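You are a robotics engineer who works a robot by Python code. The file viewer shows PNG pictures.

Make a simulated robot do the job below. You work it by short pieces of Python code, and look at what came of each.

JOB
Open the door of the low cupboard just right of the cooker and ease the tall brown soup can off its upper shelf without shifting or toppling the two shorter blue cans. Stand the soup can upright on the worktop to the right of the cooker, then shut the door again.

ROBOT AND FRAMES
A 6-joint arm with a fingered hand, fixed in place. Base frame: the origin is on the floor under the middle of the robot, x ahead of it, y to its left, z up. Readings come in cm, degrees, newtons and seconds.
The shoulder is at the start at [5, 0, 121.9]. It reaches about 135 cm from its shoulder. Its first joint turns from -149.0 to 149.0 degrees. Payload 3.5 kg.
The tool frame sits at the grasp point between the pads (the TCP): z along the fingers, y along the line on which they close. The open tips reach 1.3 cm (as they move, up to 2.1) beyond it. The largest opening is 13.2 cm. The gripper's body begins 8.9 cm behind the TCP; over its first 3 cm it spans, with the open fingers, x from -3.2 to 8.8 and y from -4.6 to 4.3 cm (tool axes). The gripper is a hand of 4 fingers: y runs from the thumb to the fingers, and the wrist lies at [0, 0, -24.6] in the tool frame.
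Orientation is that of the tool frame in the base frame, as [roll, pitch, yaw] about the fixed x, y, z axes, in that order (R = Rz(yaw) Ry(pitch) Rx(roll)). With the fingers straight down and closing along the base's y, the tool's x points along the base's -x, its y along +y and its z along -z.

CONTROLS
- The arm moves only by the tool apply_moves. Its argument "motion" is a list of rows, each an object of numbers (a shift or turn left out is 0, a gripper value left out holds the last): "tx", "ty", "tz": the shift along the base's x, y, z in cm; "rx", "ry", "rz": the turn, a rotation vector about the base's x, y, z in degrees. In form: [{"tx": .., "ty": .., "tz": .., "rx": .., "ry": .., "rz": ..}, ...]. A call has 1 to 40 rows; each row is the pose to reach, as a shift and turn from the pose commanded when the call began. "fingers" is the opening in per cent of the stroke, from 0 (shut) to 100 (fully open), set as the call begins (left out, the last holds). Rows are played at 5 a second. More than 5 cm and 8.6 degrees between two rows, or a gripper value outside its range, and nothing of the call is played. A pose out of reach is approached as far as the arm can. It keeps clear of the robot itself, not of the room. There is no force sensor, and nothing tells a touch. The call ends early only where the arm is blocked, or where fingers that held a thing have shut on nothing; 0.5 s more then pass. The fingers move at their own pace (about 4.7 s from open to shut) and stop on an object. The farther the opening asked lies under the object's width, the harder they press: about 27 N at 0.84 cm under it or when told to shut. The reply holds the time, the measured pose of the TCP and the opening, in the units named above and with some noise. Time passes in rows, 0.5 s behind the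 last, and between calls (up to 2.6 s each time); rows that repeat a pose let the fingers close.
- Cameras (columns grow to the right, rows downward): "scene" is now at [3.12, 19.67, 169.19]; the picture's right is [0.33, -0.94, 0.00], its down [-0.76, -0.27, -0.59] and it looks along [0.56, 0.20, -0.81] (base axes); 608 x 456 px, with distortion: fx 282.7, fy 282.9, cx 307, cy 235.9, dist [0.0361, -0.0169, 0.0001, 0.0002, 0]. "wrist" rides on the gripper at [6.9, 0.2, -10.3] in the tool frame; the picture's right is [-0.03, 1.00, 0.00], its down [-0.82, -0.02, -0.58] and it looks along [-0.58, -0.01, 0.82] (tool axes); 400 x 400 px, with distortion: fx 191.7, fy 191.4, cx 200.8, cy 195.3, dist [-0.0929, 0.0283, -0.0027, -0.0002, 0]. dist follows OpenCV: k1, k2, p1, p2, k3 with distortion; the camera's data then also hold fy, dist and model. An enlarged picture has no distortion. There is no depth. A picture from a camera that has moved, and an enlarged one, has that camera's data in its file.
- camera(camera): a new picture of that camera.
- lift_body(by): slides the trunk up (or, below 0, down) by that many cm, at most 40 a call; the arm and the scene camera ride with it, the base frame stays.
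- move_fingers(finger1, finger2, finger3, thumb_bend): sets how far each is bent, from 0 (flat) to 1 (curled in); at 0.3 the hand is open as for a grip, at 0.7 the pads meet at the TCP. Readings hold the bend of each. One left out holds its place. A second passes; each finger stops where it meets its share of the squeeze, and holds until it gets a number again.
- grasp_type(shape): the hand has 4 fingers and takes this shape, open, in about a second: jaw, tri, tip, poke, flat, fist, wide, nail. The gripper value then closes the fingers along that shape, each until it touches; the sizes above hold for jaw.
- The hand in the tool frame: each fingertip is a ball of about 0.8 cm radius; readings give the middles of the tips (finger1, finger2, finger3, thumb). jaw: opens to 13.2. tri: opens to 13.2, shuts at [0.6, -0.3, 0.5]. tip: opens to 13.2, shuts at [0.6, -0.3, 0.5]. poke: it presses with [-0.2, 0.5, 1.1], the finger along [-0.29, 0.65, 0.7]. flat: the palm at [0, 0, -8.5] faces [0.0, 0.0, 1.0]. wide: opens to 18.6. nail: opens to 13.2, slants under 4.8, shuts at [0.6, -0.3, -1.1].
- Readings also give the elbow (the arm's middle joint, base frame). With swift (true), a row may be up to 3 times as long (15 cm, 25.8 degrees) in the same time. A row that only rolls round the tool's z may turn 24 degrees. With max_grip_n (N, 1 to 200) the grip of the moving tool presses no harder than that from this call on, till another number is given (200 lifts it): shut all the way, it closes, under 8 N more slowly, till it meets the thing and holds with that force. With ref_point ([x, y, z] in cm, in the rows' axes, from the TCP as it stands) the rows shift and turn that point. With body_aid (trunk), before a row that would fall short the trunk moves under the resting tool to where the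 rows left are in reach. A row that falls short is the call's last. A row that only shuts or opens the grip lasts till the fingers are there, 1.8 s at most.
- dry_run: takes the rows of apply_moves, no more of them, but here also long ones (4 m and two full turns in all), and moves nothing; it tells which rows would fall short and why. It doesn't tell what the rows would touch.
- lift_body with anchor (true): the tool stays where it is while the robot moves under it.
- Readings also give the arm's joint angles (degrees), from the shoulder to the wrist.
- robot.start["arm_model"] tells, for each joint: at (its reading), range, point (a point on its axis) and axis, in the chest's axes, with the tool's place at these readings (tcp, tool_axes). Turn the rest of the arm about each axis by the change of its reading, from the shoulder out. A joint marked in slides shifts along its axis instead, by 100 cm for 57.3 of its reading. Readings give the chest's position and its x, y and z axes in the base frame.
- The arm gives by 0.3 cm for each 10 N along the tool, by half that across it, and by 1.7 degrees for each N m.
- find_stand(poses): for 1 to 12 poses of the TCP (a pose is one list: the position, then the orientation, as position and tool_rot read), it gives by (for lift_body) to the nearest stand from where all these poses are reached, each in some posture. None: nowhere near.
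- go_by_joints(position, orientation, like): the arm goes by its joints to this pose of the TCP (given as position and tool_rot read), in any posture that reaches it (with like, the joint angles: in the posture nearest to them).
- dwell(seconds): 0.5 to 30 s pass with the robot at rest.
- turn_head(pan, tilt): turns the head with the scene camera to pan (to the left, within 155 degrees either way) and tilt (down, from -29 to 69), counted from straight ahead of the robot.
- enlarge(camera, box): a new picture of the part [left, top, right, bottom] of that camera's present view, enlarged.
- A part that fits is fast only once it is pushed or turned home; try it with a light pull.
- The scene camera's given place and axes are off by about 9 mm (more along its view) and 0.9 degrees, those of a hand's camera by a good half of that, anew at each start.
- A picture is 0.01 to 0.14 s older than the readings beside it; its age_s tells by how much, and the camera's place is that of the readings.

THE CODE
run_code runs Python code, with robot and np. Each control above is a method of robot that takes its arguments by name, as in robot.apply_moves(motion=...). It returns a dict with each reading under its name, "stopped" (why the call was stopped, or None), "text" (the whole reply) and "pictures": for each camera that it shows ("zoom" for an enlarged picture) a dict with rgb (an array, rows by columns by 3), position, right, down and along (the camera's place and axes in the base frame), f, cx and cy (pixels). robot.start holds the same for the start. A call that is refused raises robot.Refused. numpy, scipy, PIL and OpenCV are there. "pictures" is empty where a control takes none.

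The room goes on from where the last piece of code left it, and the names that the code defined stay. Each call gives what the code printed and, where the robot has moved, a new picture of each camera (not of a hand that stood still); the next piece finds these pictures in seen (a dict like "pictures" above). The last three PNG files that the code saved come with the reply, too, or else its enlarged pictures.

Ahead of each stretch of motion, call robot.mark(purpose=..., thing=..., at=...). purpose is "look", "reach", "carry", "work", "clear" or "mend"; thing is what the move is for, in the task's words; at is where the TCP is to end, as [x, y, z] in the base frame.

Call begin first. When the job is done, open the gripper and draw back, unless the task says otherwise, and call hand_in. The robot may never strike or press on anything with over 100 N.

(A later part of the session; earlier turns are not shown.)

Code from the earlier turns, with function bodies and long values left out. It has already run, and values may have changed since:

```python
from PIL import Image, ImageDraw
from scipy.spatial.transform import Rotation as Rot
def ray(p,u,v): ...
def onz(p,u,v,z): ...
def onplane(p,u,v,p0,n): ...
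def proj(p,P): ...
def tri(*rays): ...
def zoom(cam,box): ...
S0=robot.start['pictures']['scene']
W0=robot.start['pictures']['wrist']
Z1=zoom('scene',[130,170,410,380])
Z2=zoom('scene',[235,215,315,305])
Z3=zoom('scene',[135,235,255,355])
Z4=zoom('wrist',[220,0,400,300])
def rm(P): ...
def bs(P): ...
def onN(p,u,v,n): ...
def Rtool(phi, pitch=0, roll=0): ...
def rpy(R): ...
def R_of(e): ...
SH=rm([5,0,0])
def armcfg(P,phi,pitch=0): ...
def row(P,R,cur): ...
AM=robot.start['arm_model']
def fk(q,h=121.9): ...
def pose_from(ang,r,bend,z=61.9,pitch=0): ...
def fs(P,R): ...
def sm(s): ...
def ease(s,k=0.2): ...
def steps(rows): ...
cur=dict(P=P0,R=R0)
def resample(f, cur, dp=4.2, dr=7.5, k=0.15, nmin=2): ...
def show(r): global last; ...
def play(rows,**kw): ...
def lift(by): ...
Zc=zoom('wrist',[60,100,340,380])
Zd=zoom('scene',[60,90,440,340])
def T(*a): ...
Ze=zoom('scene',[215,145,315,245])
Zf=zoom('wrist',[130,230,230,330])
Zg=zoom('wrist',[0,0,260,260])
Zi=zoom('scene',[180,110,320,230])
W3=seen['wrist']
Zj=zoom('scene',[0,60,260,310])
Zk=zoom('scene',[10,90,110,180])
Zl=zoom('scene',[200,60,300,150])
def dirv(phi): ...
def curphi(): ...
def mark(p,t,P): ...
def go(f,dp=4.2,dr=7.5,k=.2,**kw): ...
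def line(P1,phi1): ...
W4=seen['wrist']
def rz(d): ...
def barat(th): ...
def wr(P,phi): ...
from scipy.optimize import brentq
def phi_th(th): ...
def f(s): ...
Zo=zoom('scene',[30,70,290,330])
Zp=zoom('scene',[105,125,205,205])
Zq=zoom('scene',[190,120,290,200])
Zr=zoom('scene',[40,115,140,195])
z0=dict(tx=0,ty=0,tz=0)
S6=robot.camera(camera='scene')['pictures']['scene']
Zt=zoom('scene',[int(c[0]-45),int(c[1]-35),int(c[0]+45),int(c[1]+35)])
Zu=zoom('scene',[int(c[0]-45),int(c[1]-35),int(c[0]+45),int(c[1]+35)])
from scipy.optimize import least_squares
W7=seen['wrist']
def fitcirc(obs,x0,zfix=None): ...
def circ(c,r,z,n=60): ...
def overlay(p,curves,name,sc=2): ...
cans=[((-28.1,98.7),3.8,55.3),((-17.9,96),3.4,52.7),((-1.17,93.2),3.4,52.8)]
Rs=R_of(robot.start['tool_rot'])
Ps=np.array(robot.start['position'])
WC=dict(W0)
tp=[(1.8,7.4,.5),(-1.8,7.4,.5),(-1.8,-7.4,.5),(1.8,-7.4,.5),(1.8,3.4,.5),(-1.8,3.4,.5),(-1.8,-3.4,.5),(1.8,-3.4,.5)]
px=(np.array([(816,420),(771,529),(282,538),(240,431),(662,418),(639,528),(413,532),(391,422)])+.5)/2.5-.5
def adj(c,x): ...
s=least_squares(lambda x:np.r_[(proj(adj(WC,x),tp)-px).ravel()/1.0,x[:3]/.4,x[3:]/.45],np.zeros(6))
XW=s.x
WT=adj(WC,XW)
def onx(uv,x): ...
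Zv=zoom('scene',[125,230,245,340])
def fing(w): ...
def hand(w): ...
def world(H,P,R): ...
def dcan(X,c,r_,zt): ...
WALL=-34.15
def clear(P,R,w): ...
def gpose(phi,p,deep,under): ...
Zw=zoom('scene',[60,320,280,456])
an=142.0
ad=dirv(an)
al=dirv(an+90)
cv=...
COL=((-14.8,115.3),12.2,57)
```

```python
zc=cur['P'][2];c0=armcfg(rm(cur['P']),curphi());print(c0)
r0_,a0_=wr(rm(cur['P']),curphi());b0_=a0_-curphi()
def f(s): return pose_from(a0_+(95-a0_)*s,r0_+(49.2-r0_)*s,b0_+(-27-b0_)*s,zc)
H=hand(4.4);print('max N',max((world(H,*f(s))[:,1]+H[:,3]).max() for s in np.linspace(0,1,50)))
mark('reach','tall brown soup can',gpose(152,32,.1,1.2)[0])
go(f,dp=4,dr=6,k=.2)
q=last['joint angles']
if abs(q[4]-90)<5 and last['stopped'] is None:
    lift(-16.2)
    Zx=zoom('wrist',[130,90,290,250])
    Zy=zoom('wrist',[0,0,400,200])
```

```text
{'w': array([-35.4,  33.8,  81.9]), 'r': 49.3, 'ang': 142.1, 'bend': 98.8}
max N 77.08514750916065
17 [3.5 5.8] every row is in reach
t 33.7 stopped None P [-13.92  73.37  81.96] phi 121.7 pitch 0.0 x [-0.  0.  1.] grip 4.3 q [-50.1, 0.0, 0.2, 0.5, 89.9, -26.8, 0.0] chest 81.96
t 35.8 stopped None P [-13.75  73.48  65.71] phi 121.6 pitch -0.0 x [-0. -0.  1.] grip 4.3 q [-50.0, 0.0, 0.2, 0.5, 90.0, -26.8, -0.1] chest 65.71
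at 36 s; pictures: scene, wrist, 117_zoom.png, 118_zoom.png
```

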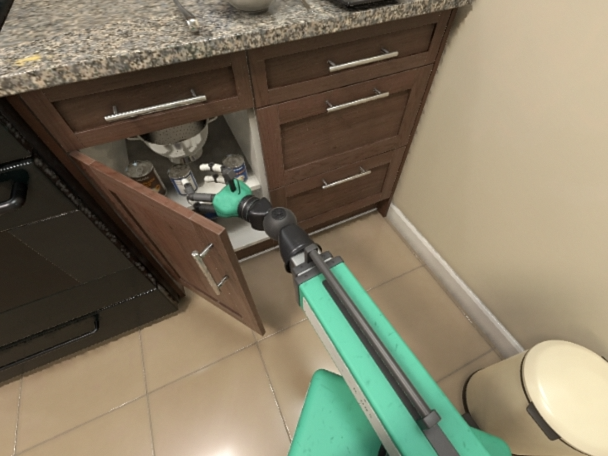

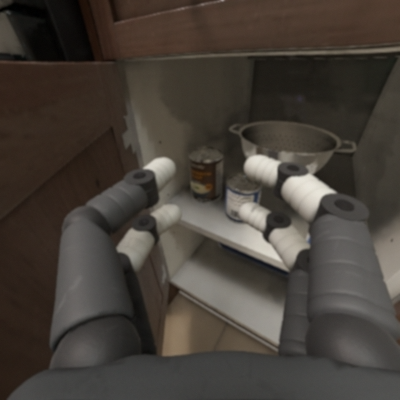

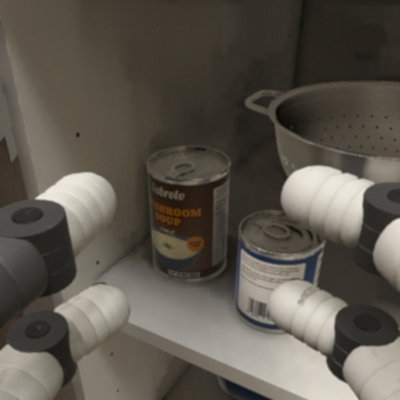

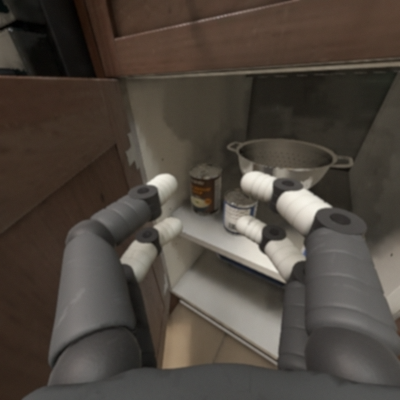

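```python
W8=seen['wrist'];S8=seen['scene']
def wc(p,P=None,R=None):
    P=cur['P'] if P is None else P;R=cur['R'] if R is None else R
    p=dict(p);p['position']=P+R@WT['position']
    for k in('right','down','along'): p[k]=R@WT[k]
    return p
Pq,Rq=fk(last['joint angles'],last['chest position'][2]);print(rm(Pq),rm(cur['P']))
Zx2=wc(Zx,Pq,Rq);W8c=wc(W8,Pq,Rq)
Zz=wc(zoom('wrist',[170,25,290,105]),Pq,Rq)
print('soup',fitcirc([(Zx2,[(146,164),(160,150),(190,146),(220,152),(231,165),(215,179),(188,183),(160,178)])],[-28,98,4],55.3))
print('blue',fitcirc([(Zx2,[(239,226),(255,212),(275,209),(325,242),(300,257),(265,253)])],[-18,96,3],52.7))
print('shelf',[rm(onz(Zx2,*uv,44.5)) for uv in[(97,281),(140,246),(130,328),(285,388)]])
print('rail',[onN(W8c,*uv,86) for uv in[(200,59),(300,58),(380,57)]],'drawer',[onN(W8c,*uv,84) for uv in[(200,53),(300,48)]])
overlay(Zx2,[circ(c,r_,z) for c,r_,zt in cans for z in (zt,44.5)]+[circ(*COL)],'o1.png')
overlay(Zz,[np.array([[u,86,z] for u in(-30,-20,-10)]) for z in(72,73)],'o2.png')
Za=zoom('scene',[250,195,370,315])
ad=dirv(95)
overlay(Za,[np.array([SH+ad*r_+[0,0,65.7+h] for r_ in np.linspace(20,50,10)]) for h in(0,4,6,8)],'o3.png')
```

```text
[-13.73  73.5   65.71] [-13.8   73.44  65.7 ]
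soup (array([-30.44, 100.69,   4.32]), np.float64(0.25))
blue (array([-19.25,  97.37,   3.8 ]), np.float64(0.17))
shelf [array([-36.2 ,  91.89,  44.5 ]), array([-36.24,  99.5 ,  44.5 ]), array([-29.05,  87.97,  44.5 ]), array([-14.65,  88.68,  44.5 ])]
rail [array([-22.19,  86.  ,  73.64]), array([-11.84,  86.  ,  73.54]), array([-6.21, 86.  , 73.5 ])] drawer [array([-20.91,  84.  ,  74.09]), array([-11.69,  84.  ,  74.15])]
at 36 s; pictures: o1.png, o2.png, o3.png
```

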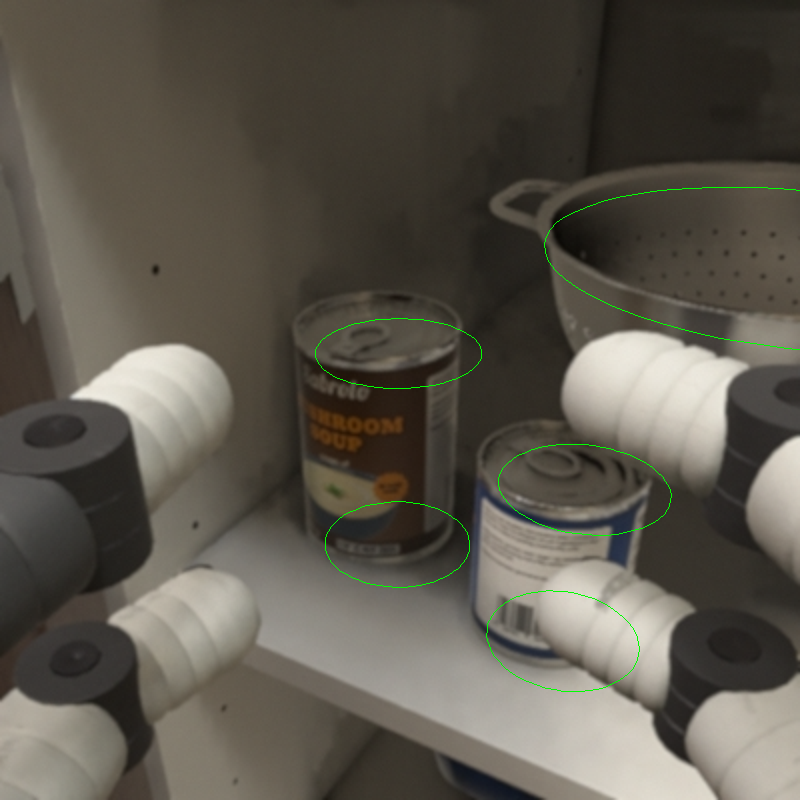

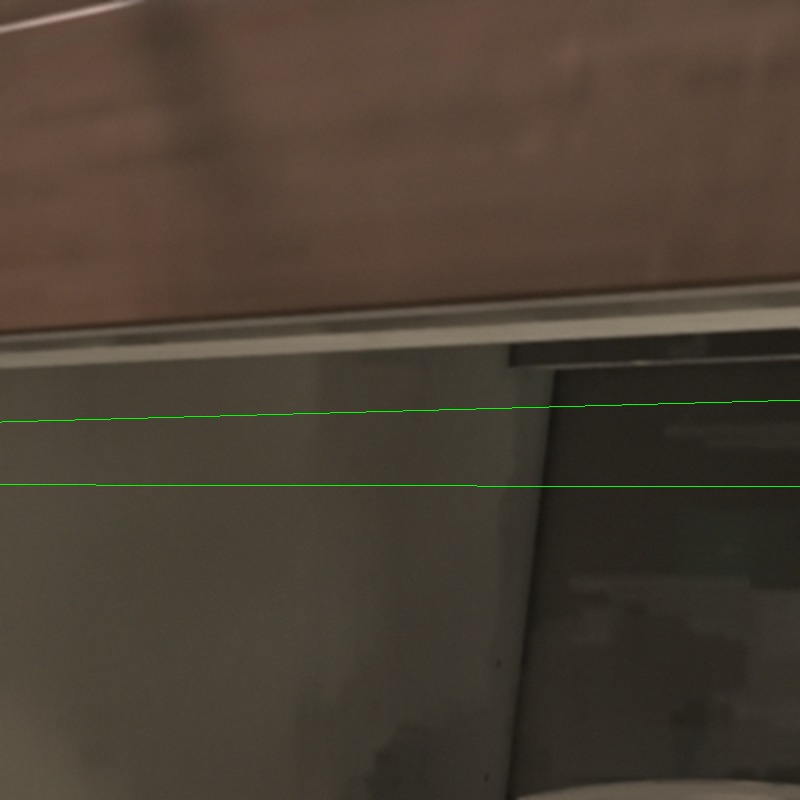

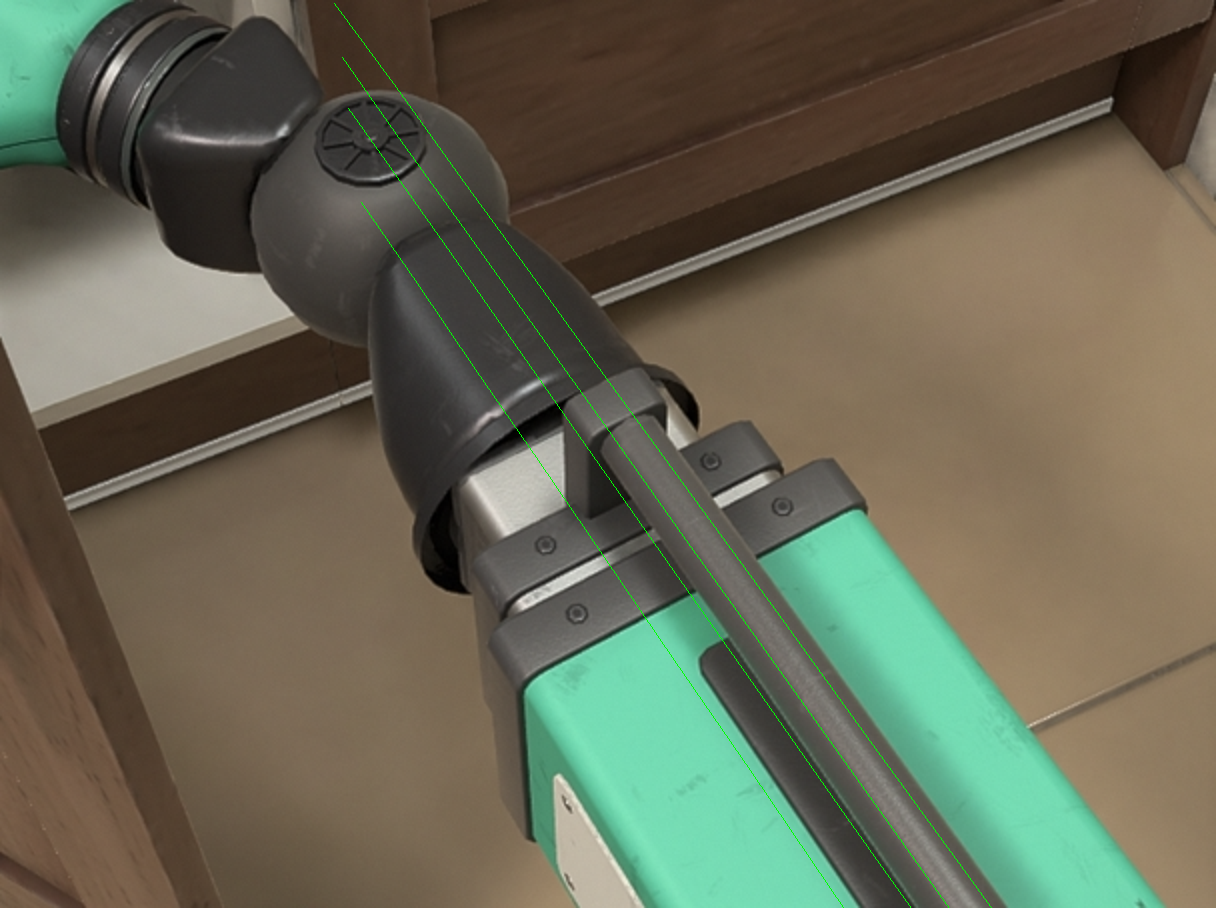

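```python
pw0=fk(AM['at'],121.9);qa=[-62,0,.15,.5,90.1,50,-.1]
pw2=fk(qa,92.95);pw3=fk(qa,61.93);pw4=fk([-52.8,0,1.6,2.0,90.2,23.6,-.3],61.93);pw7=fk([-97.05,0,.2,.6,90,98.9,.1],81.93);pw8=(Pq,Rq)
wp={id(Z4):pw0,id(Zc):pw2,id(Zf):pw2,id(Zg):pw3,id(W3):pw3,id(W4):pw4,id(W7):pw7,id(W8):pw8,id(Zx):pw8}
sh={id(p):h for ps,h in[((S0,Z1,Z2,Z3),121.9),((Zd,Ze),92.95),((Zi,Zj,Zk,Zl,Zo,Zp,Zq,Zr),61.93),((Zt,Zu,Zv,Zw,S6),81.93),((S8,Za),65.72)] for p in ps}
print([ (p['position'],sh[id(p)]) for p in(S0,Zd,Zi,Zp,Zt,S8)])
def cam(p,x):
    q=dict(p)
    if id(p) in wp:
        P,R=wp[id(p)];c=adj(WC,x[:6]);q['position']=P+R@c['position']
        for k in('right','down','along'): q[k]=R@c[k]
    else:
        c=adj(S0,x[6:12]);q['position']=c['position']+[0,0,sh[id(p)]-121.9]
        for k in('right','down','along'): q[k]=c[k]
    return q
feats=dict(
 bartop=[(Zf,196,187),(Zg,218,88),(Z2,290,184),(Zi,291,35),(Zl,286,297),(W4,198,40)],
 post=[(Zf,164,151),(Zg,203,127),(Z2,276,163),(Zi,277,33)],
 TR=[(Zf,215,43),(Zg,241,15),(Z2,308,111),(Zl,317,170)],
 stile=[(Zf,78,113),(Zg,106,1),(Zl,176,205),(Z2,231,140)],
 TL=[(Z3,212,154),(Zk,285,248),(Zd,113,250)],
 tile1=[(Z4,199,22),(Z1,447,368)],tile2=[(Z4,117,123),(Z1,572,306),(Zd,556,349)],
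 lowL=[(Z1,409,208),(Z4,315,98),(Zd,416,254),(Zc,270,263)],lowR=[(Z1,481,179),(Z4,236,163),(Zd,479,231)],
 tab0=[(Zp,181,200),(Zt,93,181),(Zx,183,167)],tab1=[(Zp,402,208),(Zt,299,178),(Zx,276,231)],
 yellow=[(Z1,72,158),(Zd,87,166)],shelfR=[(Zq,405,315),(Zu,426,317)])
rims=dict(soup=([(Zp,[(100,205),(147,153),(205,141),(256,172),(225,221),(150,241)]),(Zt,[(19,185),(55,134),(108,117),(165,158),(135,203),(62,224)]),(Zx,[(146,164),(160,150),(190,146),(220,152),(231,165),(215,179),(188,183),(160,178)])],[-28,98.7,3.8,55.3]),
 blue=([(Zp,[(344,218),(378,178),(430,164),(476,196),(450,235),(385,251)]),(Zt,[(246,188),(272,146),(320,131),(372,168),(350,205),(290,225)]),(Zx,[(239,226),(255,212),(275,209),(325,242),(300,257),(265,253)])],[-18,96,3.4,52.7]))
known=[(Ze,pw2,(1.8,3.4,.5),(362,74)),(Ze,pw2,(1.8,-3.4,.5),(239,65)),(Ze,pw2,(-1.8,-3.4,.5),(249,115)),
 (Zi,pw3,(1.8,3.4,.5),(408,194)),(Zi,pw3,(1.8,-3.4,.5),(305,186)),(Zi,pw3,(-1.8,-3.4,.5),(314,228)),
 (Zv,pw7,(1.8,2.95,.5),(432,107)),(Zv,pw7,(1.8,-2.95,.5),(328,70)),(Zv,pw7,(-1.8,-2.95,.5),(352,111))]
def resid(x,out=False):
    o=[(proj(adj(WC,x[:6]),tp)-px).ravel()/1.2,x[:3]/.35,x[3:6]/.4,x[6:9]/.6,x[9:12]/.6]
    for p,(P,R),t,uv in known:
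        c=cam(p,x);o.append((proj(c,P+R@np.array(t))[0]-uv)/c['f']/.003)
    for n,ob in feats.items():
        cs=[(cam(p,x),u,v) for p,u,v in ob];X,e=tri(*[ray(*a_) for a_ in cs])
        for c,u,v in cs:
            oo,d=ray(c,u,v);dd=(X-oo)/np.linalg.norm(X-oo);o.append(np.cross(d,dd)/np.hypot(.002,.1/np.linalg.norm(X-oo)))
        if n.startswith('tile'): o.append([X[2]/.7])
        if out: print(n,rm(X),e)
    for i,(n,(ob,_)) in enumerate(rims.items()):
        y=x[12+4*i:16+4*i]
        for p,pts in ob:
            c=cam(p,x);o.append([(np.linalg.norm(rm(onz(c,u,v,y[3]))[:2]-y[:2])-y[2])/.25 for u,v in pts])
    return np.concatenate(o)
s=least_squares(resid,np.r_[XW,np.zeros(6),rims['soup'][1],rims['blue'][1]],loss='soft_l1');XB=s.x
print(XB,np.sqrt(np.mean(s.fun**2)));_=resid(XB,True)
c=cam(Zx,XB)
for z in(44.5,45,45.5): print(z,[rm(onz(c,*uv,z)) for uv in[(97,281),(140,246),(130,328),(285,388)]],[rm(onz(cam(Zt,XB),*uv,z)) for uv in[(22,155),(265,402),(606,293)]])
c=cam(Zo,XB)
for nm,uv in dict(hinge_out=(120,121),hinge_in=(135,115),edge_out=(388,262),edge_in=(399,251)).items(): print(nm,rm(onz(c,*uv,73.7)))
```

```text
[(array([  3.12,  19.67, 169.19]), 121.9), (array([  3.12,  19.66, 140.26]), 92.95), (array([  3.12,  19.67, 109.27]), 61.93), (array([  3.12,  19.67, 109.22]), 61.93), (array([  3.13,  19.67, 129.3 ]), 81.93), (array([  3.12,  19.67, 112.93]), 65.72)]
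[  0.49  -0.52   0.09   0.45  -0.35   0.19  -0.46  -0.67   0.5    0.48   0.2    0.31 -28.87  97.87   3.92  56.42 -18.67  94.87   3.47  53.91] 0.43397317495915083
bartop [ 2.32 80.36 70.07] [0.04, 0.07, 0.11, 0.08, 0.06, 0.13]
post [ 2.2  84.09 68.21] [0.06, 0.06, 0.08, 0.07]
TR [ 5.8  84.26 73.66] [0.08, 0.0, 0.1, 0.11]
stile [-1.11 84.26 73.61] [0.03, 0.03, 0.02, 0.06]
TL [-37.    84.64  73.61] [0.02, 0.01, 0.03]
tile1 [23.82 52.85 -1.05] [0.11, 0.11]
tile2 [63.63 52.39  0.88] [0.32, 0.06, 0.26]
lowL [24.9  80.26 41.64] [0.05, 0.03, 0.12, 0.07]
lowR [44.85 80.2  41.  ] [0.03, 0.09, 0.1]
tab0 [-28.97  97.15  56.28] [0.07, 0.06, 0.01]
tab1 [-19.21  95.46  53.5 ] [0.06, 0.05, 0.01]
yellow [-32.3   85.48  91.65] [0.1, 0.1]
shelfR [ 3.92 87.07 45.8 ] [0.05, 0.05]
44.5 [array([-36.09,  91.5 ,  44.5 ]), array([-36.09,  99.  ,  44.5 ]), array([-28.99,  87.66,  44.5 ]), array([-14.66,  88.41,  44.5 ])] [array([-35.54, 114.53,  44.5 ]), array([-25.63,  88.63,  44.5 ]), array([-5.71, 87.78, 44.5 ])]
45 [array([-35.61,  91.03,  45.  ]), array([-35.61,  98.4 ,  45.  ]), array([-28.63,  87.26,  45.  ]), array([-14.55,  87.99,  45.  ])] [array([-35.4 , 113.95,  45.  ]), array([-25.55,  88.2 ,  45.  ]), array([-5.75, 87.35, 45.  ])]
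45.5 [array([-35.13,  90.57,  45.5 ]), array([-35.13,  97.8 ,  45.5 ]), array([-28.28,  86.86,  45.5 ]), array([-14.45,  87.58,  45.5 ])] [array([-35.26, 113.37,  45.5 ]), array([-25.46,  87.77,  45.5 ]), array([-5.78, 86.93, 45.5 ])]
hinge_out [-36.74  84.5   73.7 ]
hinge_in [-35.13  85.04  73.7 ]
edge_out [-13.12  48.76  73.7 ]
edge_in [-11.83  49.64  73.7 ]
at 36 s; pictures: none, as the robot has not moved
```

```python
WT=adj(WC,XB[:6])
b2=fitcirc([(cam(Zq,XB),[(188,182),(215,147),(260,137),(311,170),(285,208),(235,220)]),(cam(Zu,XB),[(217,202),(240,165),(283,152),(336,192),(312,230),(265,243)])],[0,93,3,53]);print(b2)
co=fitcirc([(cam(Zp,XB),[(170,10),(230,45),(330,60),(430,40),(505,10)]),(cam(Zo,XB),[(244,93),(374,75)]),(cam(Zx,XB),[(269,112),(305,87),(370,81),(300,138),(380,158)])],[-15,115,12,58]);print(co)
cans=[((-28.87,97.87),3.85,56.4),((-18.67,94.87),3.45,53.9),(tuple(b2[0][:2]),3.45,53.9)];WALL=-35.2;COL=(tuple(co[0][:2]),co[0][2],co[0][3])
DH=np.array([-35.13,85.04]);DE=np.array([-11.83,49.64])
def dseg(X,A,B):
    t=np.clip((X[:,:2]-A)@(B-A)/np.dot(B-A,B-A),0,1);return np.linalg.norm(X[:,:2]-A-t[:,None]*(B-A),axis=1)
def clear2(P,R,w):
    c=clear(P,R,w);H=hand(w);X=world(H,P,R);c['col']=(dcan(X,*COL)-H[:,3]).min();c['door']=(dseg(X,DH,DE)-H[:,3]).min()
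    W=np.array(P)-24.63*rm(R[:,2]);c['armdoor']=dseg(DE[None],SH[:2],W[:2])[0]-4.9
    return {k:round(float(v),2) for k,v in c.items()}
ZT=65.7
def pit(z): return float(np.degrees(np.arcsin((ZT-z)/24.63)))
for phi in(150,155,160):
  for under in(.9,1.2):
    p=brentq(lambda p:gpose(phi,p,.1,under)[0][2]+24.63*np.sin(np.radians(p))-ZT,10,45)
    P,R=gpose(phi,p,.1,under);print(phi,under,round(p,1),P,clear2(P,R,9.5),'shut',clear2(P,R,7.3)['blue'],'out',[min(clear2(P+[0,-d,l],R,7.3)['blue'] for d in range(12)) for l in(2,2.5)])
from scipy.interpolate import PchipInterpolator,CubicSpline
def spl(keys):
    K=np.array(keys,float);t=np.r_[0,np.cumsum(np.linalg.norm(np.diff(K[:,:3],axis=0),axis=1)+.2*np.abs(np.diff(K[:,3])))];t/=t[-1]
    sp=PchipInterpolator(t,K)
    def f(s):
        k=sp(s);return k[:3],Rtool(k[3],pit(k[2]))
    return f
def key(): return [*rm(cur['P']),curphi()]
fin=spl([key(),(-16,81,61.5,130),(-18.6,89,59.8,143),(-21.3,94,59.2,153),(-24.6,95.9,58.3,156)])
for s_ in np.linspace(0,1,12): print(fin(s_)[0],clear2(*fin(s_),9.8))
```

```text
(array([-2.03, 92.44,  3.5 , 53.76]), np.float64(0.17))
(array([-15.4 , 114.07,  11.94,  58.29]), np.float64(0.26))
150 0.9 28.0 [-28.57  97.7   54.14] {'wall': 1.94, 'blue': 0.72, 'soup': 0.95, 'ceil': 3.61, 'col': 1.84, 'door': 7.19, 'armdoor': 3.02} shut 0.69 out [1.17, 1.61]
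150 1.2 28.7 [-28.58  97.7   53.86] {'wall': 1.92, 'blue': 0.54, 'soup': 0.95, 'ceil': 3.61, 'col': 1.84, 'door': 7.19, 'armdoor': 2.95} shut 0.51 out [0.95, 1.4]
155 0.9 28.0 [-28.56  97.73  54.14] {'wall': 2.33, 'blue': 0.96, 'soup': 0.95, 'ceil': 3.61, 'col': 1.53, 'door': 7.3, 'armdoor': 3.66} shut 0.93 out [1.31, 1.75]
155 1.2 28.7 [-28.56  97.73  53.86] {'wall': 2.31, 'blue': 0.79, 'soup': 0.95, 'ceil': 3.61, 'col': 1.53, 'door': 7.29, 'armdoor': 3.59} shut 0.76 out [1.1, 1.54]
160 0.9 28.0 [-28.55  97.75  54.14] {'wall': 2.74, 'blue': 1.21, 'soup': 0.95, 'ceil': 3.61, 'col': 1.09, 'door': 7.48, 'armdoor': 4.2} shut 1.19 out [1.44, 1.89]
160 1.2 28.7 [-28.55  97.75  53.86] {'wall': 2.72, 'blue': 1.05, 'soup': 0.95, 'ceil': 3.61, 'col': 1.09, 'door': 7.47, 'armdoor': 4.12} shut 1.02 out [1.24, 1.68]
[-13.8   73.44  65.7 ] {'wall': 15.5, 'blue': 18.81, 'soup': 25.2, 'ceil': 8.38, 'col': 25.56, 'door': 4.17, 'armdoor': 6.39}
[-14.42  75.66  64.17] {'wall': 14.91, 'blue': 16.01, 'soup': 22.75, 'ceil': 7.91, 'col': 22.95, 'door': 5.03, 'armdoor': 6.65}
[-15.06  77.87  62.85] {'wall': 14.32, 'blue': 13.29, 'soup': 20.38, 'ceil': 8.19, 'col': 20.38, 'door': 5.78, 'armdoor': 6.94}
[-15.72  80.09  61.82] {'wall': 13.75, 'blue': 10.69, 'soup': 18.09, 'ceil': 8.54, 'col': 17.84, 'door': 6.51, 'armdoor': 7.24}
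[-16.39  82.31  61.12] {'wall': 13.21, 'blue': 8.27, 'soup': 15.89, 'ceil': 6.55, 'col': 15.31, 'door': 7.26, 'armdoor': 7.55}
[-17.06  84.55  60.59] {'wall': 12.71, 'blue': 6.05, 'soup': 13.77, 'ceil': 4.26, 'col': 12.76, 'door': 8.07, 'armdoor': 7.94}
[-17.77  86.77  60.16] {'wall': 12.22, 'blue': 4.24, 'soup': 11.74, 'ceil': 2.46, 'col': 10.24, 'door': 8.86, 'armdoor': 8.27}
[-18.57  88.92  59.81] {'wall': 11.66, 'blue': 3.26, 'soup': 9.84, 'ceil': 1.63, 'col': 7.83, 'door': 9.49, 'armdoor': 8.48}
[-19.47  91.06  59.57] {'wall': 11.05, 'blue': 3.0, 'soup': 8.08, 'ceil': 1.7, 'col': 5.49, 'door': 10.0, 'armdoor': 8.61}
[-20.56  93.08  59.36] {'wall': 10.27, 'blue': 2.79, 'soup': 6.47, 'ceil': 1.83, 'col': 3.42, 'door': 10.31, 'armdoor': 8.55}
[-22.14  94.68  58.98] {'wall': 8.9, 'blue': 2.78, 'soup': 4.74, 'ceil': 2.06, 'col': 2.01, 'door': 9.96, 'armdoor': 7.97}
[-24.6  95.9  58.3] {'wall': 6.55, 'blue': 3.04, 'soup': 2.73, 'ceil': 2.49, 'col': 1.35, 'door': 8.68, 'armdoor': 6.71}
at 36 s; pictures: none, as the robot has not moved
```

```python
fin=spl([key(),(-16,81,61.2,130),(-18.8,88.5,59.0,142),(-23.2,94.3,57.9,154)])
for s_ in np.linspace(.5,1,6): print(fin(s_)[0],clear2(*fin(s_),9.6))
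go(fin,dp=2.2,dr=4,k=.25,fingers=72)
Zb1=zoom('wrist',[70,70,350,350])
Zb2=zoom('scene',[110,130,230,220])
```

```text
[-17.15  84.51  60.02] {'wall': 12.66, 'blue': 5.68, 'soup': 13.66, 'ceil': 4.39, 'col': 12.69, 'door': 8.0, 'armdoor': 7.78}
[-17.97  86.7   59.43] {'wall': 12.03, 'blue': 3.59, 'soup': 11.51, 'ceil': 2.82, 'col': 10.15, 'door': 8.66, 'armdoor': 7.99}
[-18.94  88.77  58.94] {'wall': 11.27, 'blue': 2.37, 'soup': 9.43, 'ceil': 2.15, 'col': 7.84, 'door': 9.15, 'armdoor': 8.05}
[-20.15  90.71  58.52] {'wall': 10.3, 'blue': 1.95, 'soup': 7.4, 'ceil': 2.35, 'col': 5.83, 'door': 9.28, 'armdoor': 7.89}
[-21.59  92.56  58.17] {'wall': 9.13, 'blue': 1.6, 'soup': 5.49, 'ceil': 2.57, 'col': 4.18, 'door': 9.18, 'armdoor': 7.58}
[-23.2  94.3  57.9] {'wall': 7.81, 'blue': 1.74, 'soup': 3.68, 'ceil': 2.74, 'col': 2.65, 'door': 8.91, 'armdoor': 7.15}
16 [2.1 3.4] every row is in reach
t 39.3 stopped None P [-23.11  94.31  57.9 ] phi 154.0 pitch 18.4 x [-0.28  0.14  0.95] grip 9.41 q [-49.0, 0.0, 9.2, 9.5, 69.0, -61.7, 10.4] chest 65.76
at 39 s; pictures: scene, wrist, 124_zoom.png, 125_zoom.png
```

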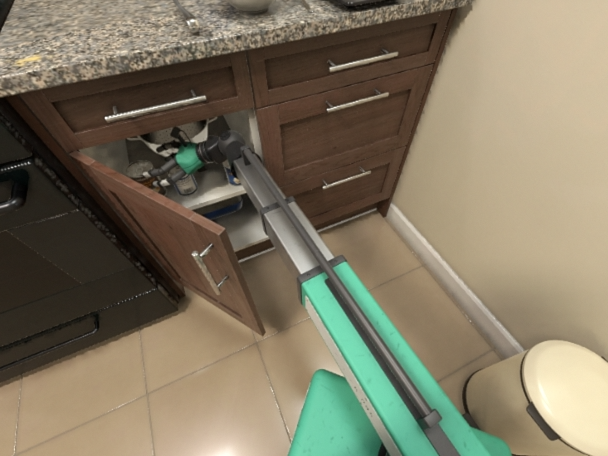

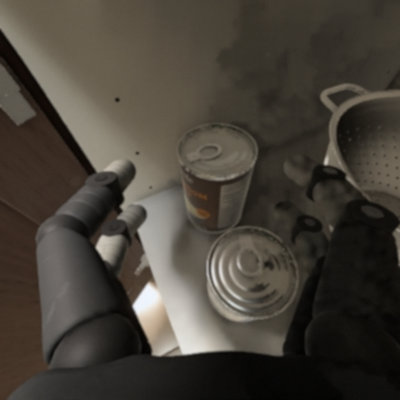

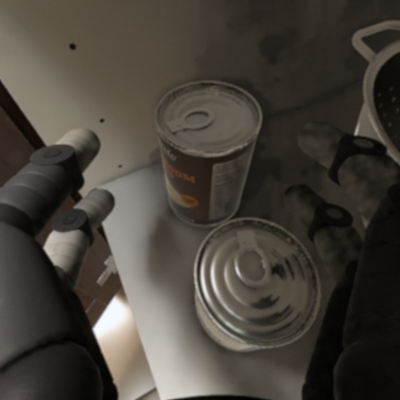

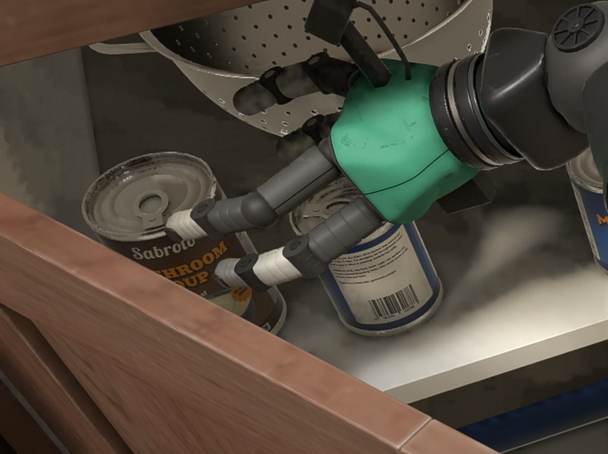

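```python
W9=seen['wrist'];pw9=fk(last['joint angles'],65.73);print(rm(pw9[0]))
wp[id(Zb1)]=pw9;sh[id(Zb2)]=65.73
rims['soup'][0].append((Zb1,[(154,118),(170,90),(208,80),(245,91),(263,118),(248,145),(207,158),(170,143)]))
rims['blue'][0].append((Zb1,[(194,275),(207,236),(250,217),(298,238),(321,290),(302,333),(260,347),(213,322)]))
rims['soup'][0].append((Zb2,[(81,207),(112,166),(170,151),(217,183),(135,241)]))
feats['tab0']+= [(Zb1,197,119),(Zb2,151,204)];feats['tab1'].append((Zb1,253,267))
known+=[(Zb2,pw9,(1.8,5.5,.5),(249,100)),(Zb2,pw9,(1.8,-5.5,.5),(180,226)),(Zb2,pw9,(-1.8,-5.5,.5),(229,274))]
s=least_squares(resid,XB,loss='soft_l1');XB=s.x
print(XB,np.sqrt(np.mean(s.fun**2)))
cans[0]=(tuple(XB[12:14]),XB[14],XB[15]);cans[1]=(tuple(XB[16:18]),XB[18],XB[19]);WT=adj(WC,XB[:6])
cv=[circ(c,r_,z) for c,r_,zt in cans[:2] for z in (zt,45.5)]
J=fing(9.41);fv=[world(np.array([[x,sg*y,z] for y,z in J]),rm(pw9[0]),pw9[1]) for x in(1.8,-1.8) for sg in(1,-1)]
overlay(cam(Zb1,XB),cv+fv,'o1.png');overlay(cam(Zb2,XB),cv+fv+[circ(*COL)],'o2.png')
print([rm(onz(cam(Zb1,XB),*uv,45.5)) for uv in[(115,180),(160,163),(158,390)]])
```

```text
[-23.09  94.21  57.96]
[  0.5   -0.56   0.11   0.33  -0.39   0.15  -0.42  -0.59   0.38   0.49   0.17   0.27 -28.83  97.96   3.93  56.38 -18.7   95.45   3.48  53.5 ] 0.46478711919095117
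[array([-35.02,  90.08,  45.5 ]), array([-34.94,  95.5 ,  45.5 ]), array([-16.31,  87.56,  45.5 ])]
at 39 s; pictures: o1.png, o2.png
```

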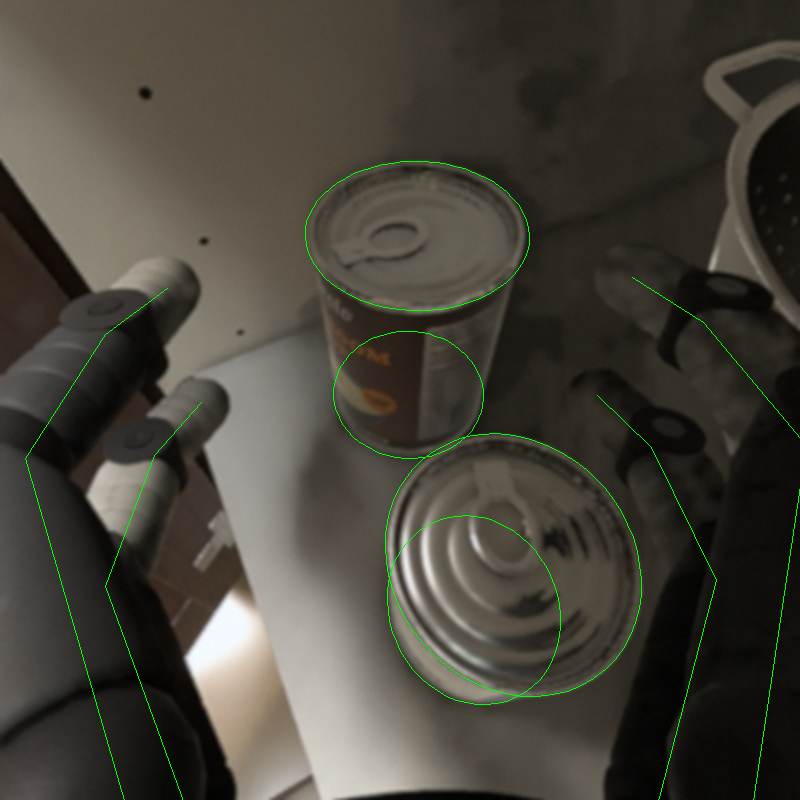

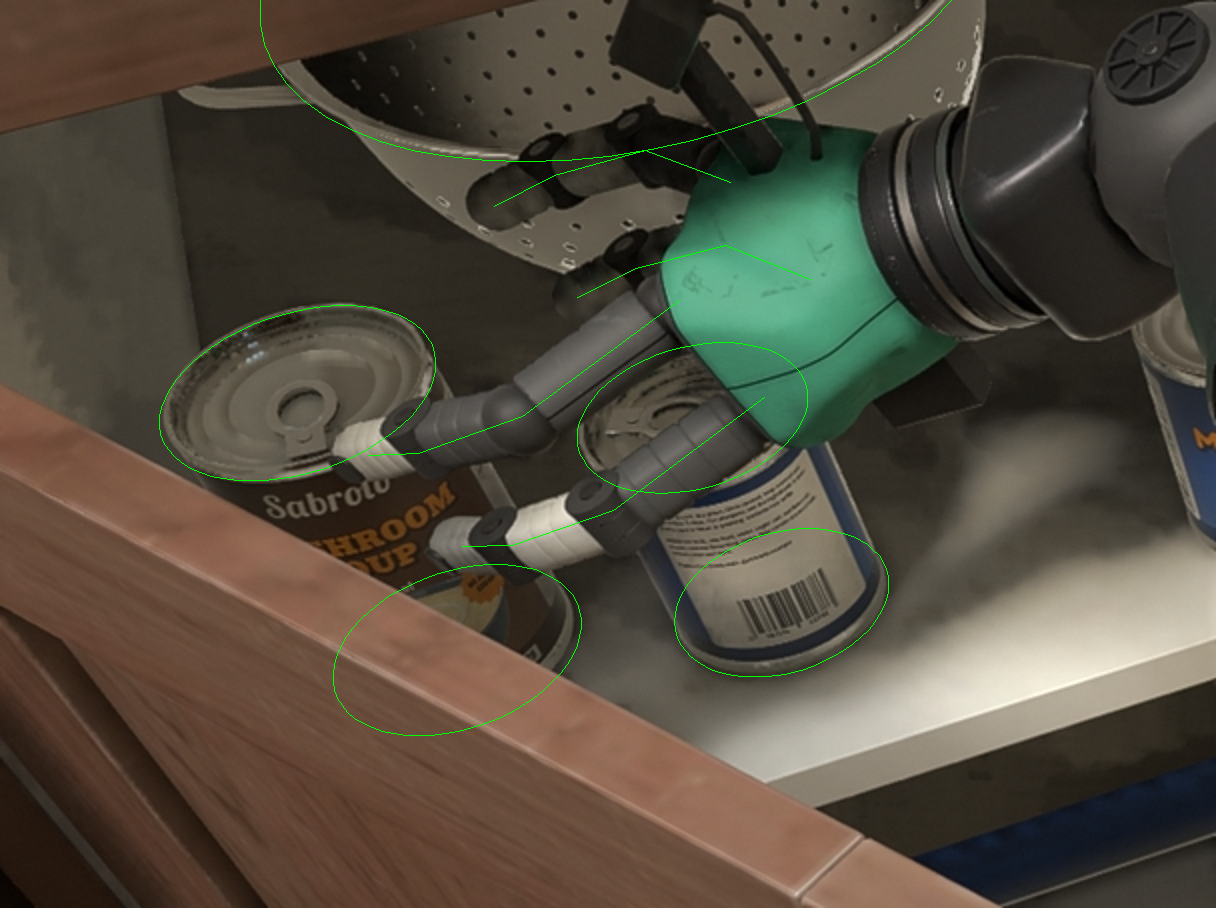

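```python
Zb3=zoom('scene',[175,145,225,185]);sh[id(Zb3)]=65.73
im=(255*(Zb3['rgb']/255.)**.55).astype(np.uint8);Image.fromarray(im).save('o1.png')
c=cam(Zb2,XB);P,R=pw9
for y in(-3,-1.5,0):
    print(y,[R.T@(onplane(c,*uv,P+y*R[:,1],R[:,1])-P) for uv in[(446,213),(492,202),(497,190),(481,175)]])
```

```text
-3 [array([ -3.6,  -3. , -12.1]), array([ -3.74,  -3.  , -15.08]), array([ -3.09,  -3.  , -15.86]), array([ -1.9 ,  -3.  , -15.64])]
-1.5 [array([ -4.6 ,  -1.5 , -10.96]), array([ -4.75,  -1.5 , -14.01]), array([ -4.08,  -1.5 , -14.81]), array([ -2.86,  -1.5 , -14.58])]
0 [array([-5.6 ,  0.  , -9.81]), array([ -5.75,   0.  , -12.93]), array([ -5.07,  -0.  , -13.75]), array([ -3.82,  -0.  , -13.52])]
at 39 s; pictures: o1.png
```

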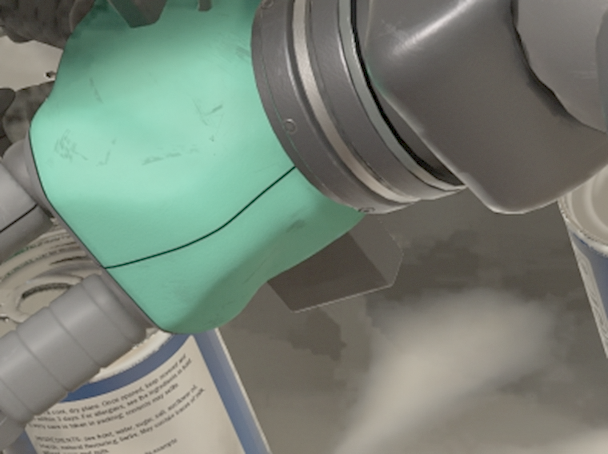

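```python
WALL=-35.0
p=brentq(lambda p:gpose(156,p,.1,1.0)[0][2]+24.63*np.sin(np.radians(p))-ZT,10,45)
PG,RG=gpose(156,p,.1,1.0);PIT=p;print(p,PG)
fin=spl([key(),(-26.3,96.8,56.6,155.5),(*PG,156)])
for s_ in np.linspace(0,1,8): print(fin(s_)[0],clear2(*fin(s_),9.4))
go(fin,dp=1.2,dr=2,k=.25)
Zb4=zoom('wrist',[70,70,350,350])
Zb5=zoom('scene',[105,130,215,212])
pw10=fk(last['joint angles'],65.73);wp[id(Zb4)]=pw10;sh[id(Zb5)]=65.73
overlay(cam(Zb4,XB),cv,'o1.png');overlay(cam(Zb5,XB),cv,'o2.png')
```

```text
28.275112738444502 [-28.51  97.82  54.03]
[-23.2  94.3  57.9] {'wall': 7.65, 'blue': 1.85, 'soup': 3.49, 'ceil': 2.74, 'col': 2.69, 'door': 8.99, 'armdoor': 7.15}
[-24.04  95.09  57.74] {'wall': 6.84, 'blue': 2.17, 'soup': 2.81, 'ceil': 2.84, 'col': 2.12, 'door': 8.74, 'armdoor': 6.73}
[-24.85  95.79  57.43] {'wall': 6.04, 'blue': 2.35, 'soup': 2.26, 'ceil': 3.04, 'col': 1.69, 'door': 8.54, 'armdoor': 6.29}
[-25.64  96.38  57.01] {'wall': 5.26, 'blue': 2.35, 'soup': 1.83, 'ceil': 3.31, 'col': 1.42, 'door': 8.38, 'armdoor': 5.84}
[-26.4   96.86  56.53] {'wall': 4.49, 'blue': 2.29, 'soup': 1.47, 'ceil': 3.61, 'col': 1.32, 'door': 8.16, 'armdoor': 5.39}
[-27.13  97.25  55.88] {'wall': 3.74, 'blue': 2.02, 'soup': 1.03, 'ceil': 3.61, 'col': 1.27, 'door': 7.9, 'armdoor': 4.89}
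[-27.84  97.58  55.02] {'wall': 2.99, 'blue': 1.6, 'soup': 0.71, 'ceil': 3.61, 'col': 1.28, 'door': 7.67, 'armdoor': 4.36}
[-28.51  97.82  54.03] {'wall': 2.27, 'blue': 1.13, 'soup': 0.82, 'ceil': 3.61, 'col': 1.36, 'door': 7.45, 'armdoor': 3.78}
10 [1.1 1.8] every row is in reach
t 41.8 stopped None P [-28.52  97.88  53.92] phi 155.8 pitch 28.3 x [-0.43  0.2   0.88] grip 9.41 q [-53.2, 0.0, 10.8, 11.1, 57.4, -61.9, 16.9] chest 65.76
at 42 s; pictures: scene, wrist, o1.png, o2.png
```

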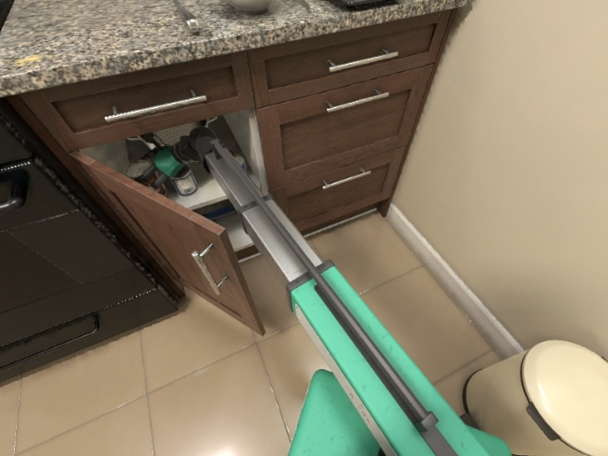

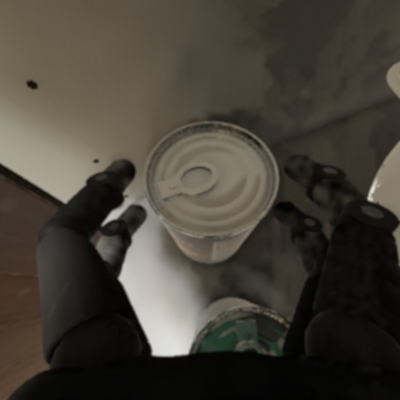

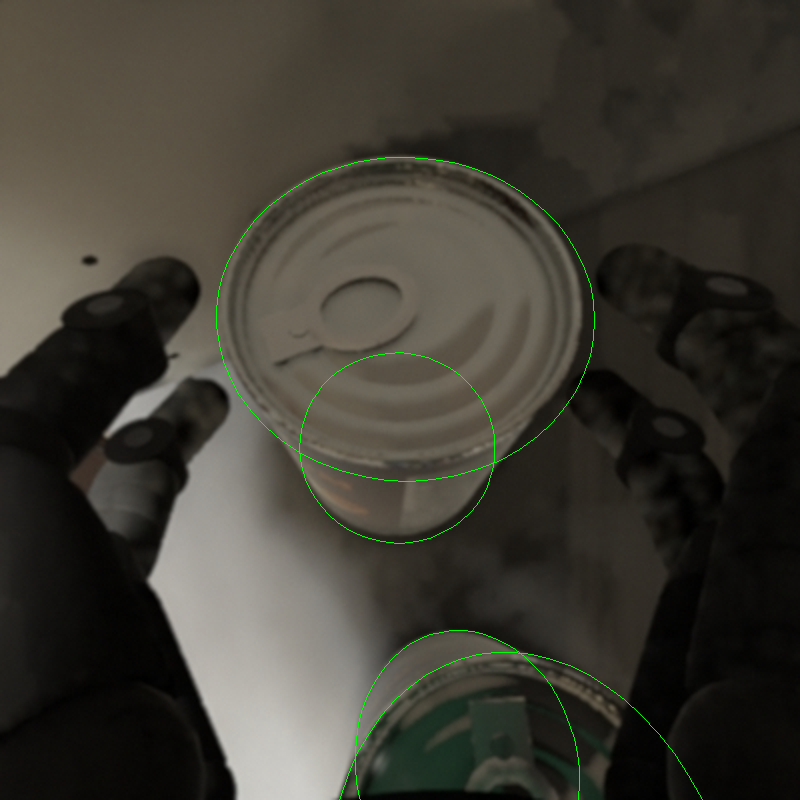

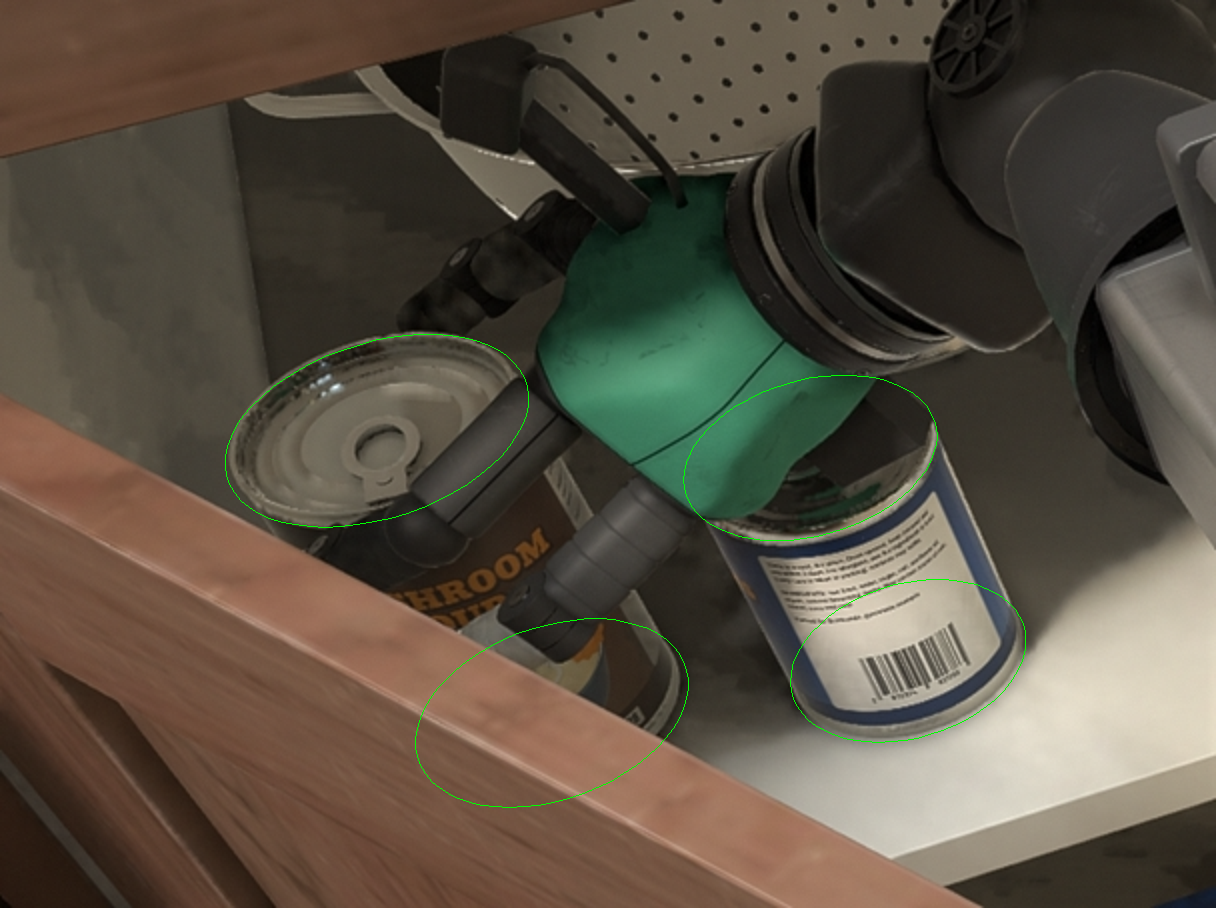

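```python
play([z0],fingers=0,max_grip_n=30)
print(last['fingertips'],last['bend'])
Zb6=zoom('wrist',[70,70,350,350])
Image.fromarray((255*(Zb6['rgb']/255.)**.55).astype(np.uint8)).resize((800,800)).save('o1.png')
```

```text
t 43.7 stopped None P [-28.55  97.9   53.89] phi 155.9 pitch 28.5 x [-0.43  0.2   0.88] grip 6.48 q [-53.2, 0.0, 10.9, 11.1, 57.3, -61.9, 16.9] chest 65.76
[[1.8, 4.15, 0.53], [-1.76, 4.12, 0.57], [-1.88, -4.19, 0.44], [1.88, -4.15, 0.44]] [0.5, 0.5, 0.5, 0.5]
at 44 s; pictures: scene, wrist, o1.png
```

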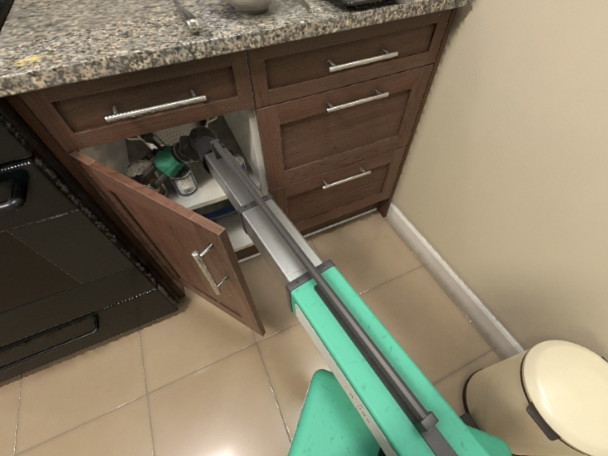

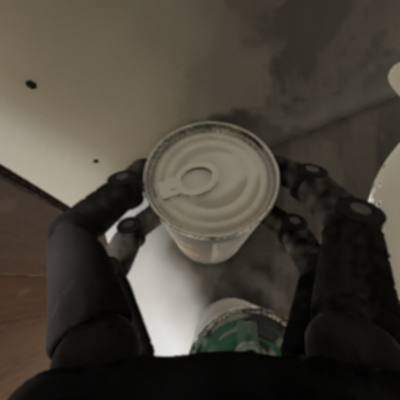

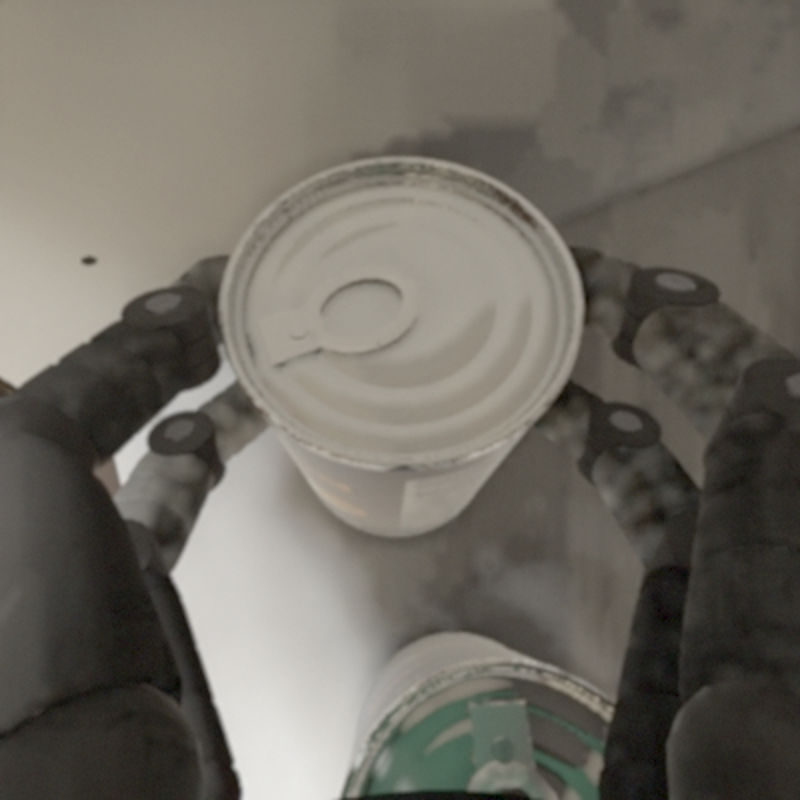

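```python
mark('carry','tall brown soup can',[-20,97,99.8])
lift(1.9);ZT+=1.9
Zb7=zoom('wrist',[70,70,350,350])
Image.fromarray((255*(Zb7['rgb']/255.)**.55).astype(np.uint8)).resize((800,800)).save('o1.png')
zc=cur['P'][2]
fout=spl([key(),(-28.6,93,zc,155),(-26.8,88,zc,151),(-22,82.5,zc,140),(-13.5,72,zc,122)])
for s_ in np.linspace(0,1,14):
    P,R=fout(s_);C=P+.35*rm(R[:,2])
    print(P,clear2(P,R,6.6),'can: blue %.1f wall %.1f door %.1f'%(np.linalg.norm(C[:2]-cans[1][0])-7.3,C[0]-3.8-WALL,dseg(C[None],DH,DE)[0]-3.8))
print(armcfg(P,122,PIT))
Zb8=zoom('scene',[105,130,215,212])
```

```text
t 44.6 stopped None P [-28.52  97.93  55.93] phi 155.8 pitch 28.7 x [-0.44  0.2   0.88] grip 6.5 q [-53.2, 0.0, 10.8, 11.1, 57.2, -62.0, 17.0] chest 67.66
[-28.51  97.82  55.93] {'wall': 2.84, 'blue': 2.84, 'soup': -0.56, 'ceil': 1.71, 'col': 1.62, 'door': 8.2, 'armdoor': 3.78} can: blue 3.1 wall 2.4 door 10.6
[-28.59  94.94  55.93] {'wall': 2.73, 'blue': 1.92, 'soup': -2.36, 'ceil': 1.71, 'col': 4.33, 'door': 5.89, 'armdoor': 3.45} can: blue 2.9 wall 2.3 door 8.0
[-28.55  92.3   55.93] {'wall': 2.73, 'blue': 1.48, 'soup': -1.52, 'ceil': 1.79, 'col': 6.89, 'door': 4.23, 'armdoor': 3.13} can: blue 3.3 wall 2.4 door 5.9
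[-27.75  89.83  55.93] {'wall': 3.44, 'blue': 1.3, 'soup': 0.17, 'ceil': 2.99, 'col': 8.97, 'door': 3.45, 'armdoor': 3.15} can: blue 3.5 wall 3.2 door 4.8
[-26.62  87.68  55.93] {'wall': 4.44, 'blue': 1.6, 'soup': 2.23, 'ceil': 3.4, 'col': 10.66, 'door': 3.1, 'armdoor': 3.31} can: blue 3.9 wall 4.3 door 4.6
[-25.28  85.9   55.93] {'wall': 5.62, 'blue': 2.48, 'soup': 4.52, 'ceil': 3.65, 'col': 12.01, 'door': 3.1, 'armdoor': 3.51} can: blue 4.3 wall 5.7 door 4.8
[-23.72  84.3   55.93] {'wall': 7.02, 'blue': 3.93, 'soup': 6.89, 'ceil': 4.49, 'col': 13.34, 'door': 3.38, 'armdoor': 3.78} can: blue 4.9 wall 7.2 door 5.2
[-22.16  82.68  55.93] {'wall': 8.43, 'blue': 5.63, 'soup': 9.32, 'ceil': 5.71, 'col': 14.88, 'door': 3.67, 'armdoor': 4.03} can: blue 5.8 wall 8.8 door 5.7
[-20.7   80.95  55.93] {'wall': 9.76, 'blue': 7.27, 'soup': 11.78, 'ceil': 7.04, 'col': 16.67, 'door': 3.84, 'armdoor': 4.25} can: blue 7.2 wall 10.3 door 5.9
[-19.25  79.2   55.93] {'wall': 11.1, 'blue': 9.03, 'soup': 14.26, 'ceil': 8.56, 'col': 18.4, 'door': 3.89, 'armdoor': 4.46} can: blue 8.7 wall 11.7 door 6.2
[-17.81  77.43  55.93] {'wall': 12.45, 'blue': 11.03, 'soup': 16.75, 'ceil': 10.21, 'col': 20.24, 'door': 3.9, 'armdoor': 4.67} can: blue 10.5 wall 13.2 door 6.4
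[-16.36  75.65  55.93] {'wall': 13.75, 'blue': 13.19, 'soup': 19.26, 'ceil': 11.95, 'col': 22.18, 'door': 3.91, 'armdoor': 4.87} can: blue 12.4 wall 14.6 door 6.7
[-14.93  73.83  55.93] {'wall': 15.01, 'blue': 15.46, 'soup': 21.79, 'ceil': 13.75, 'col': 24.22, 'door': 3.92, 'armdoor': 5.08} can: blue 14.4 wall 16.1 door 6.9
[-13.5   72.    55.93] {'wall': 16.28, 'blue': 17.81, 'soup': 24.32, 'ceil': 15.59, 'col': 26.34, 'door': 3.94, 'armdoor': 5.3} can: blue 16.4 wall 17.5 door 7.1
{'w': array([-2. , 53.6, 67.6]), 'r': 50.4, 'ang': 96.3, 'bend': -25.7}
at 45 s; pictures: scene, wrist, o1.png
```

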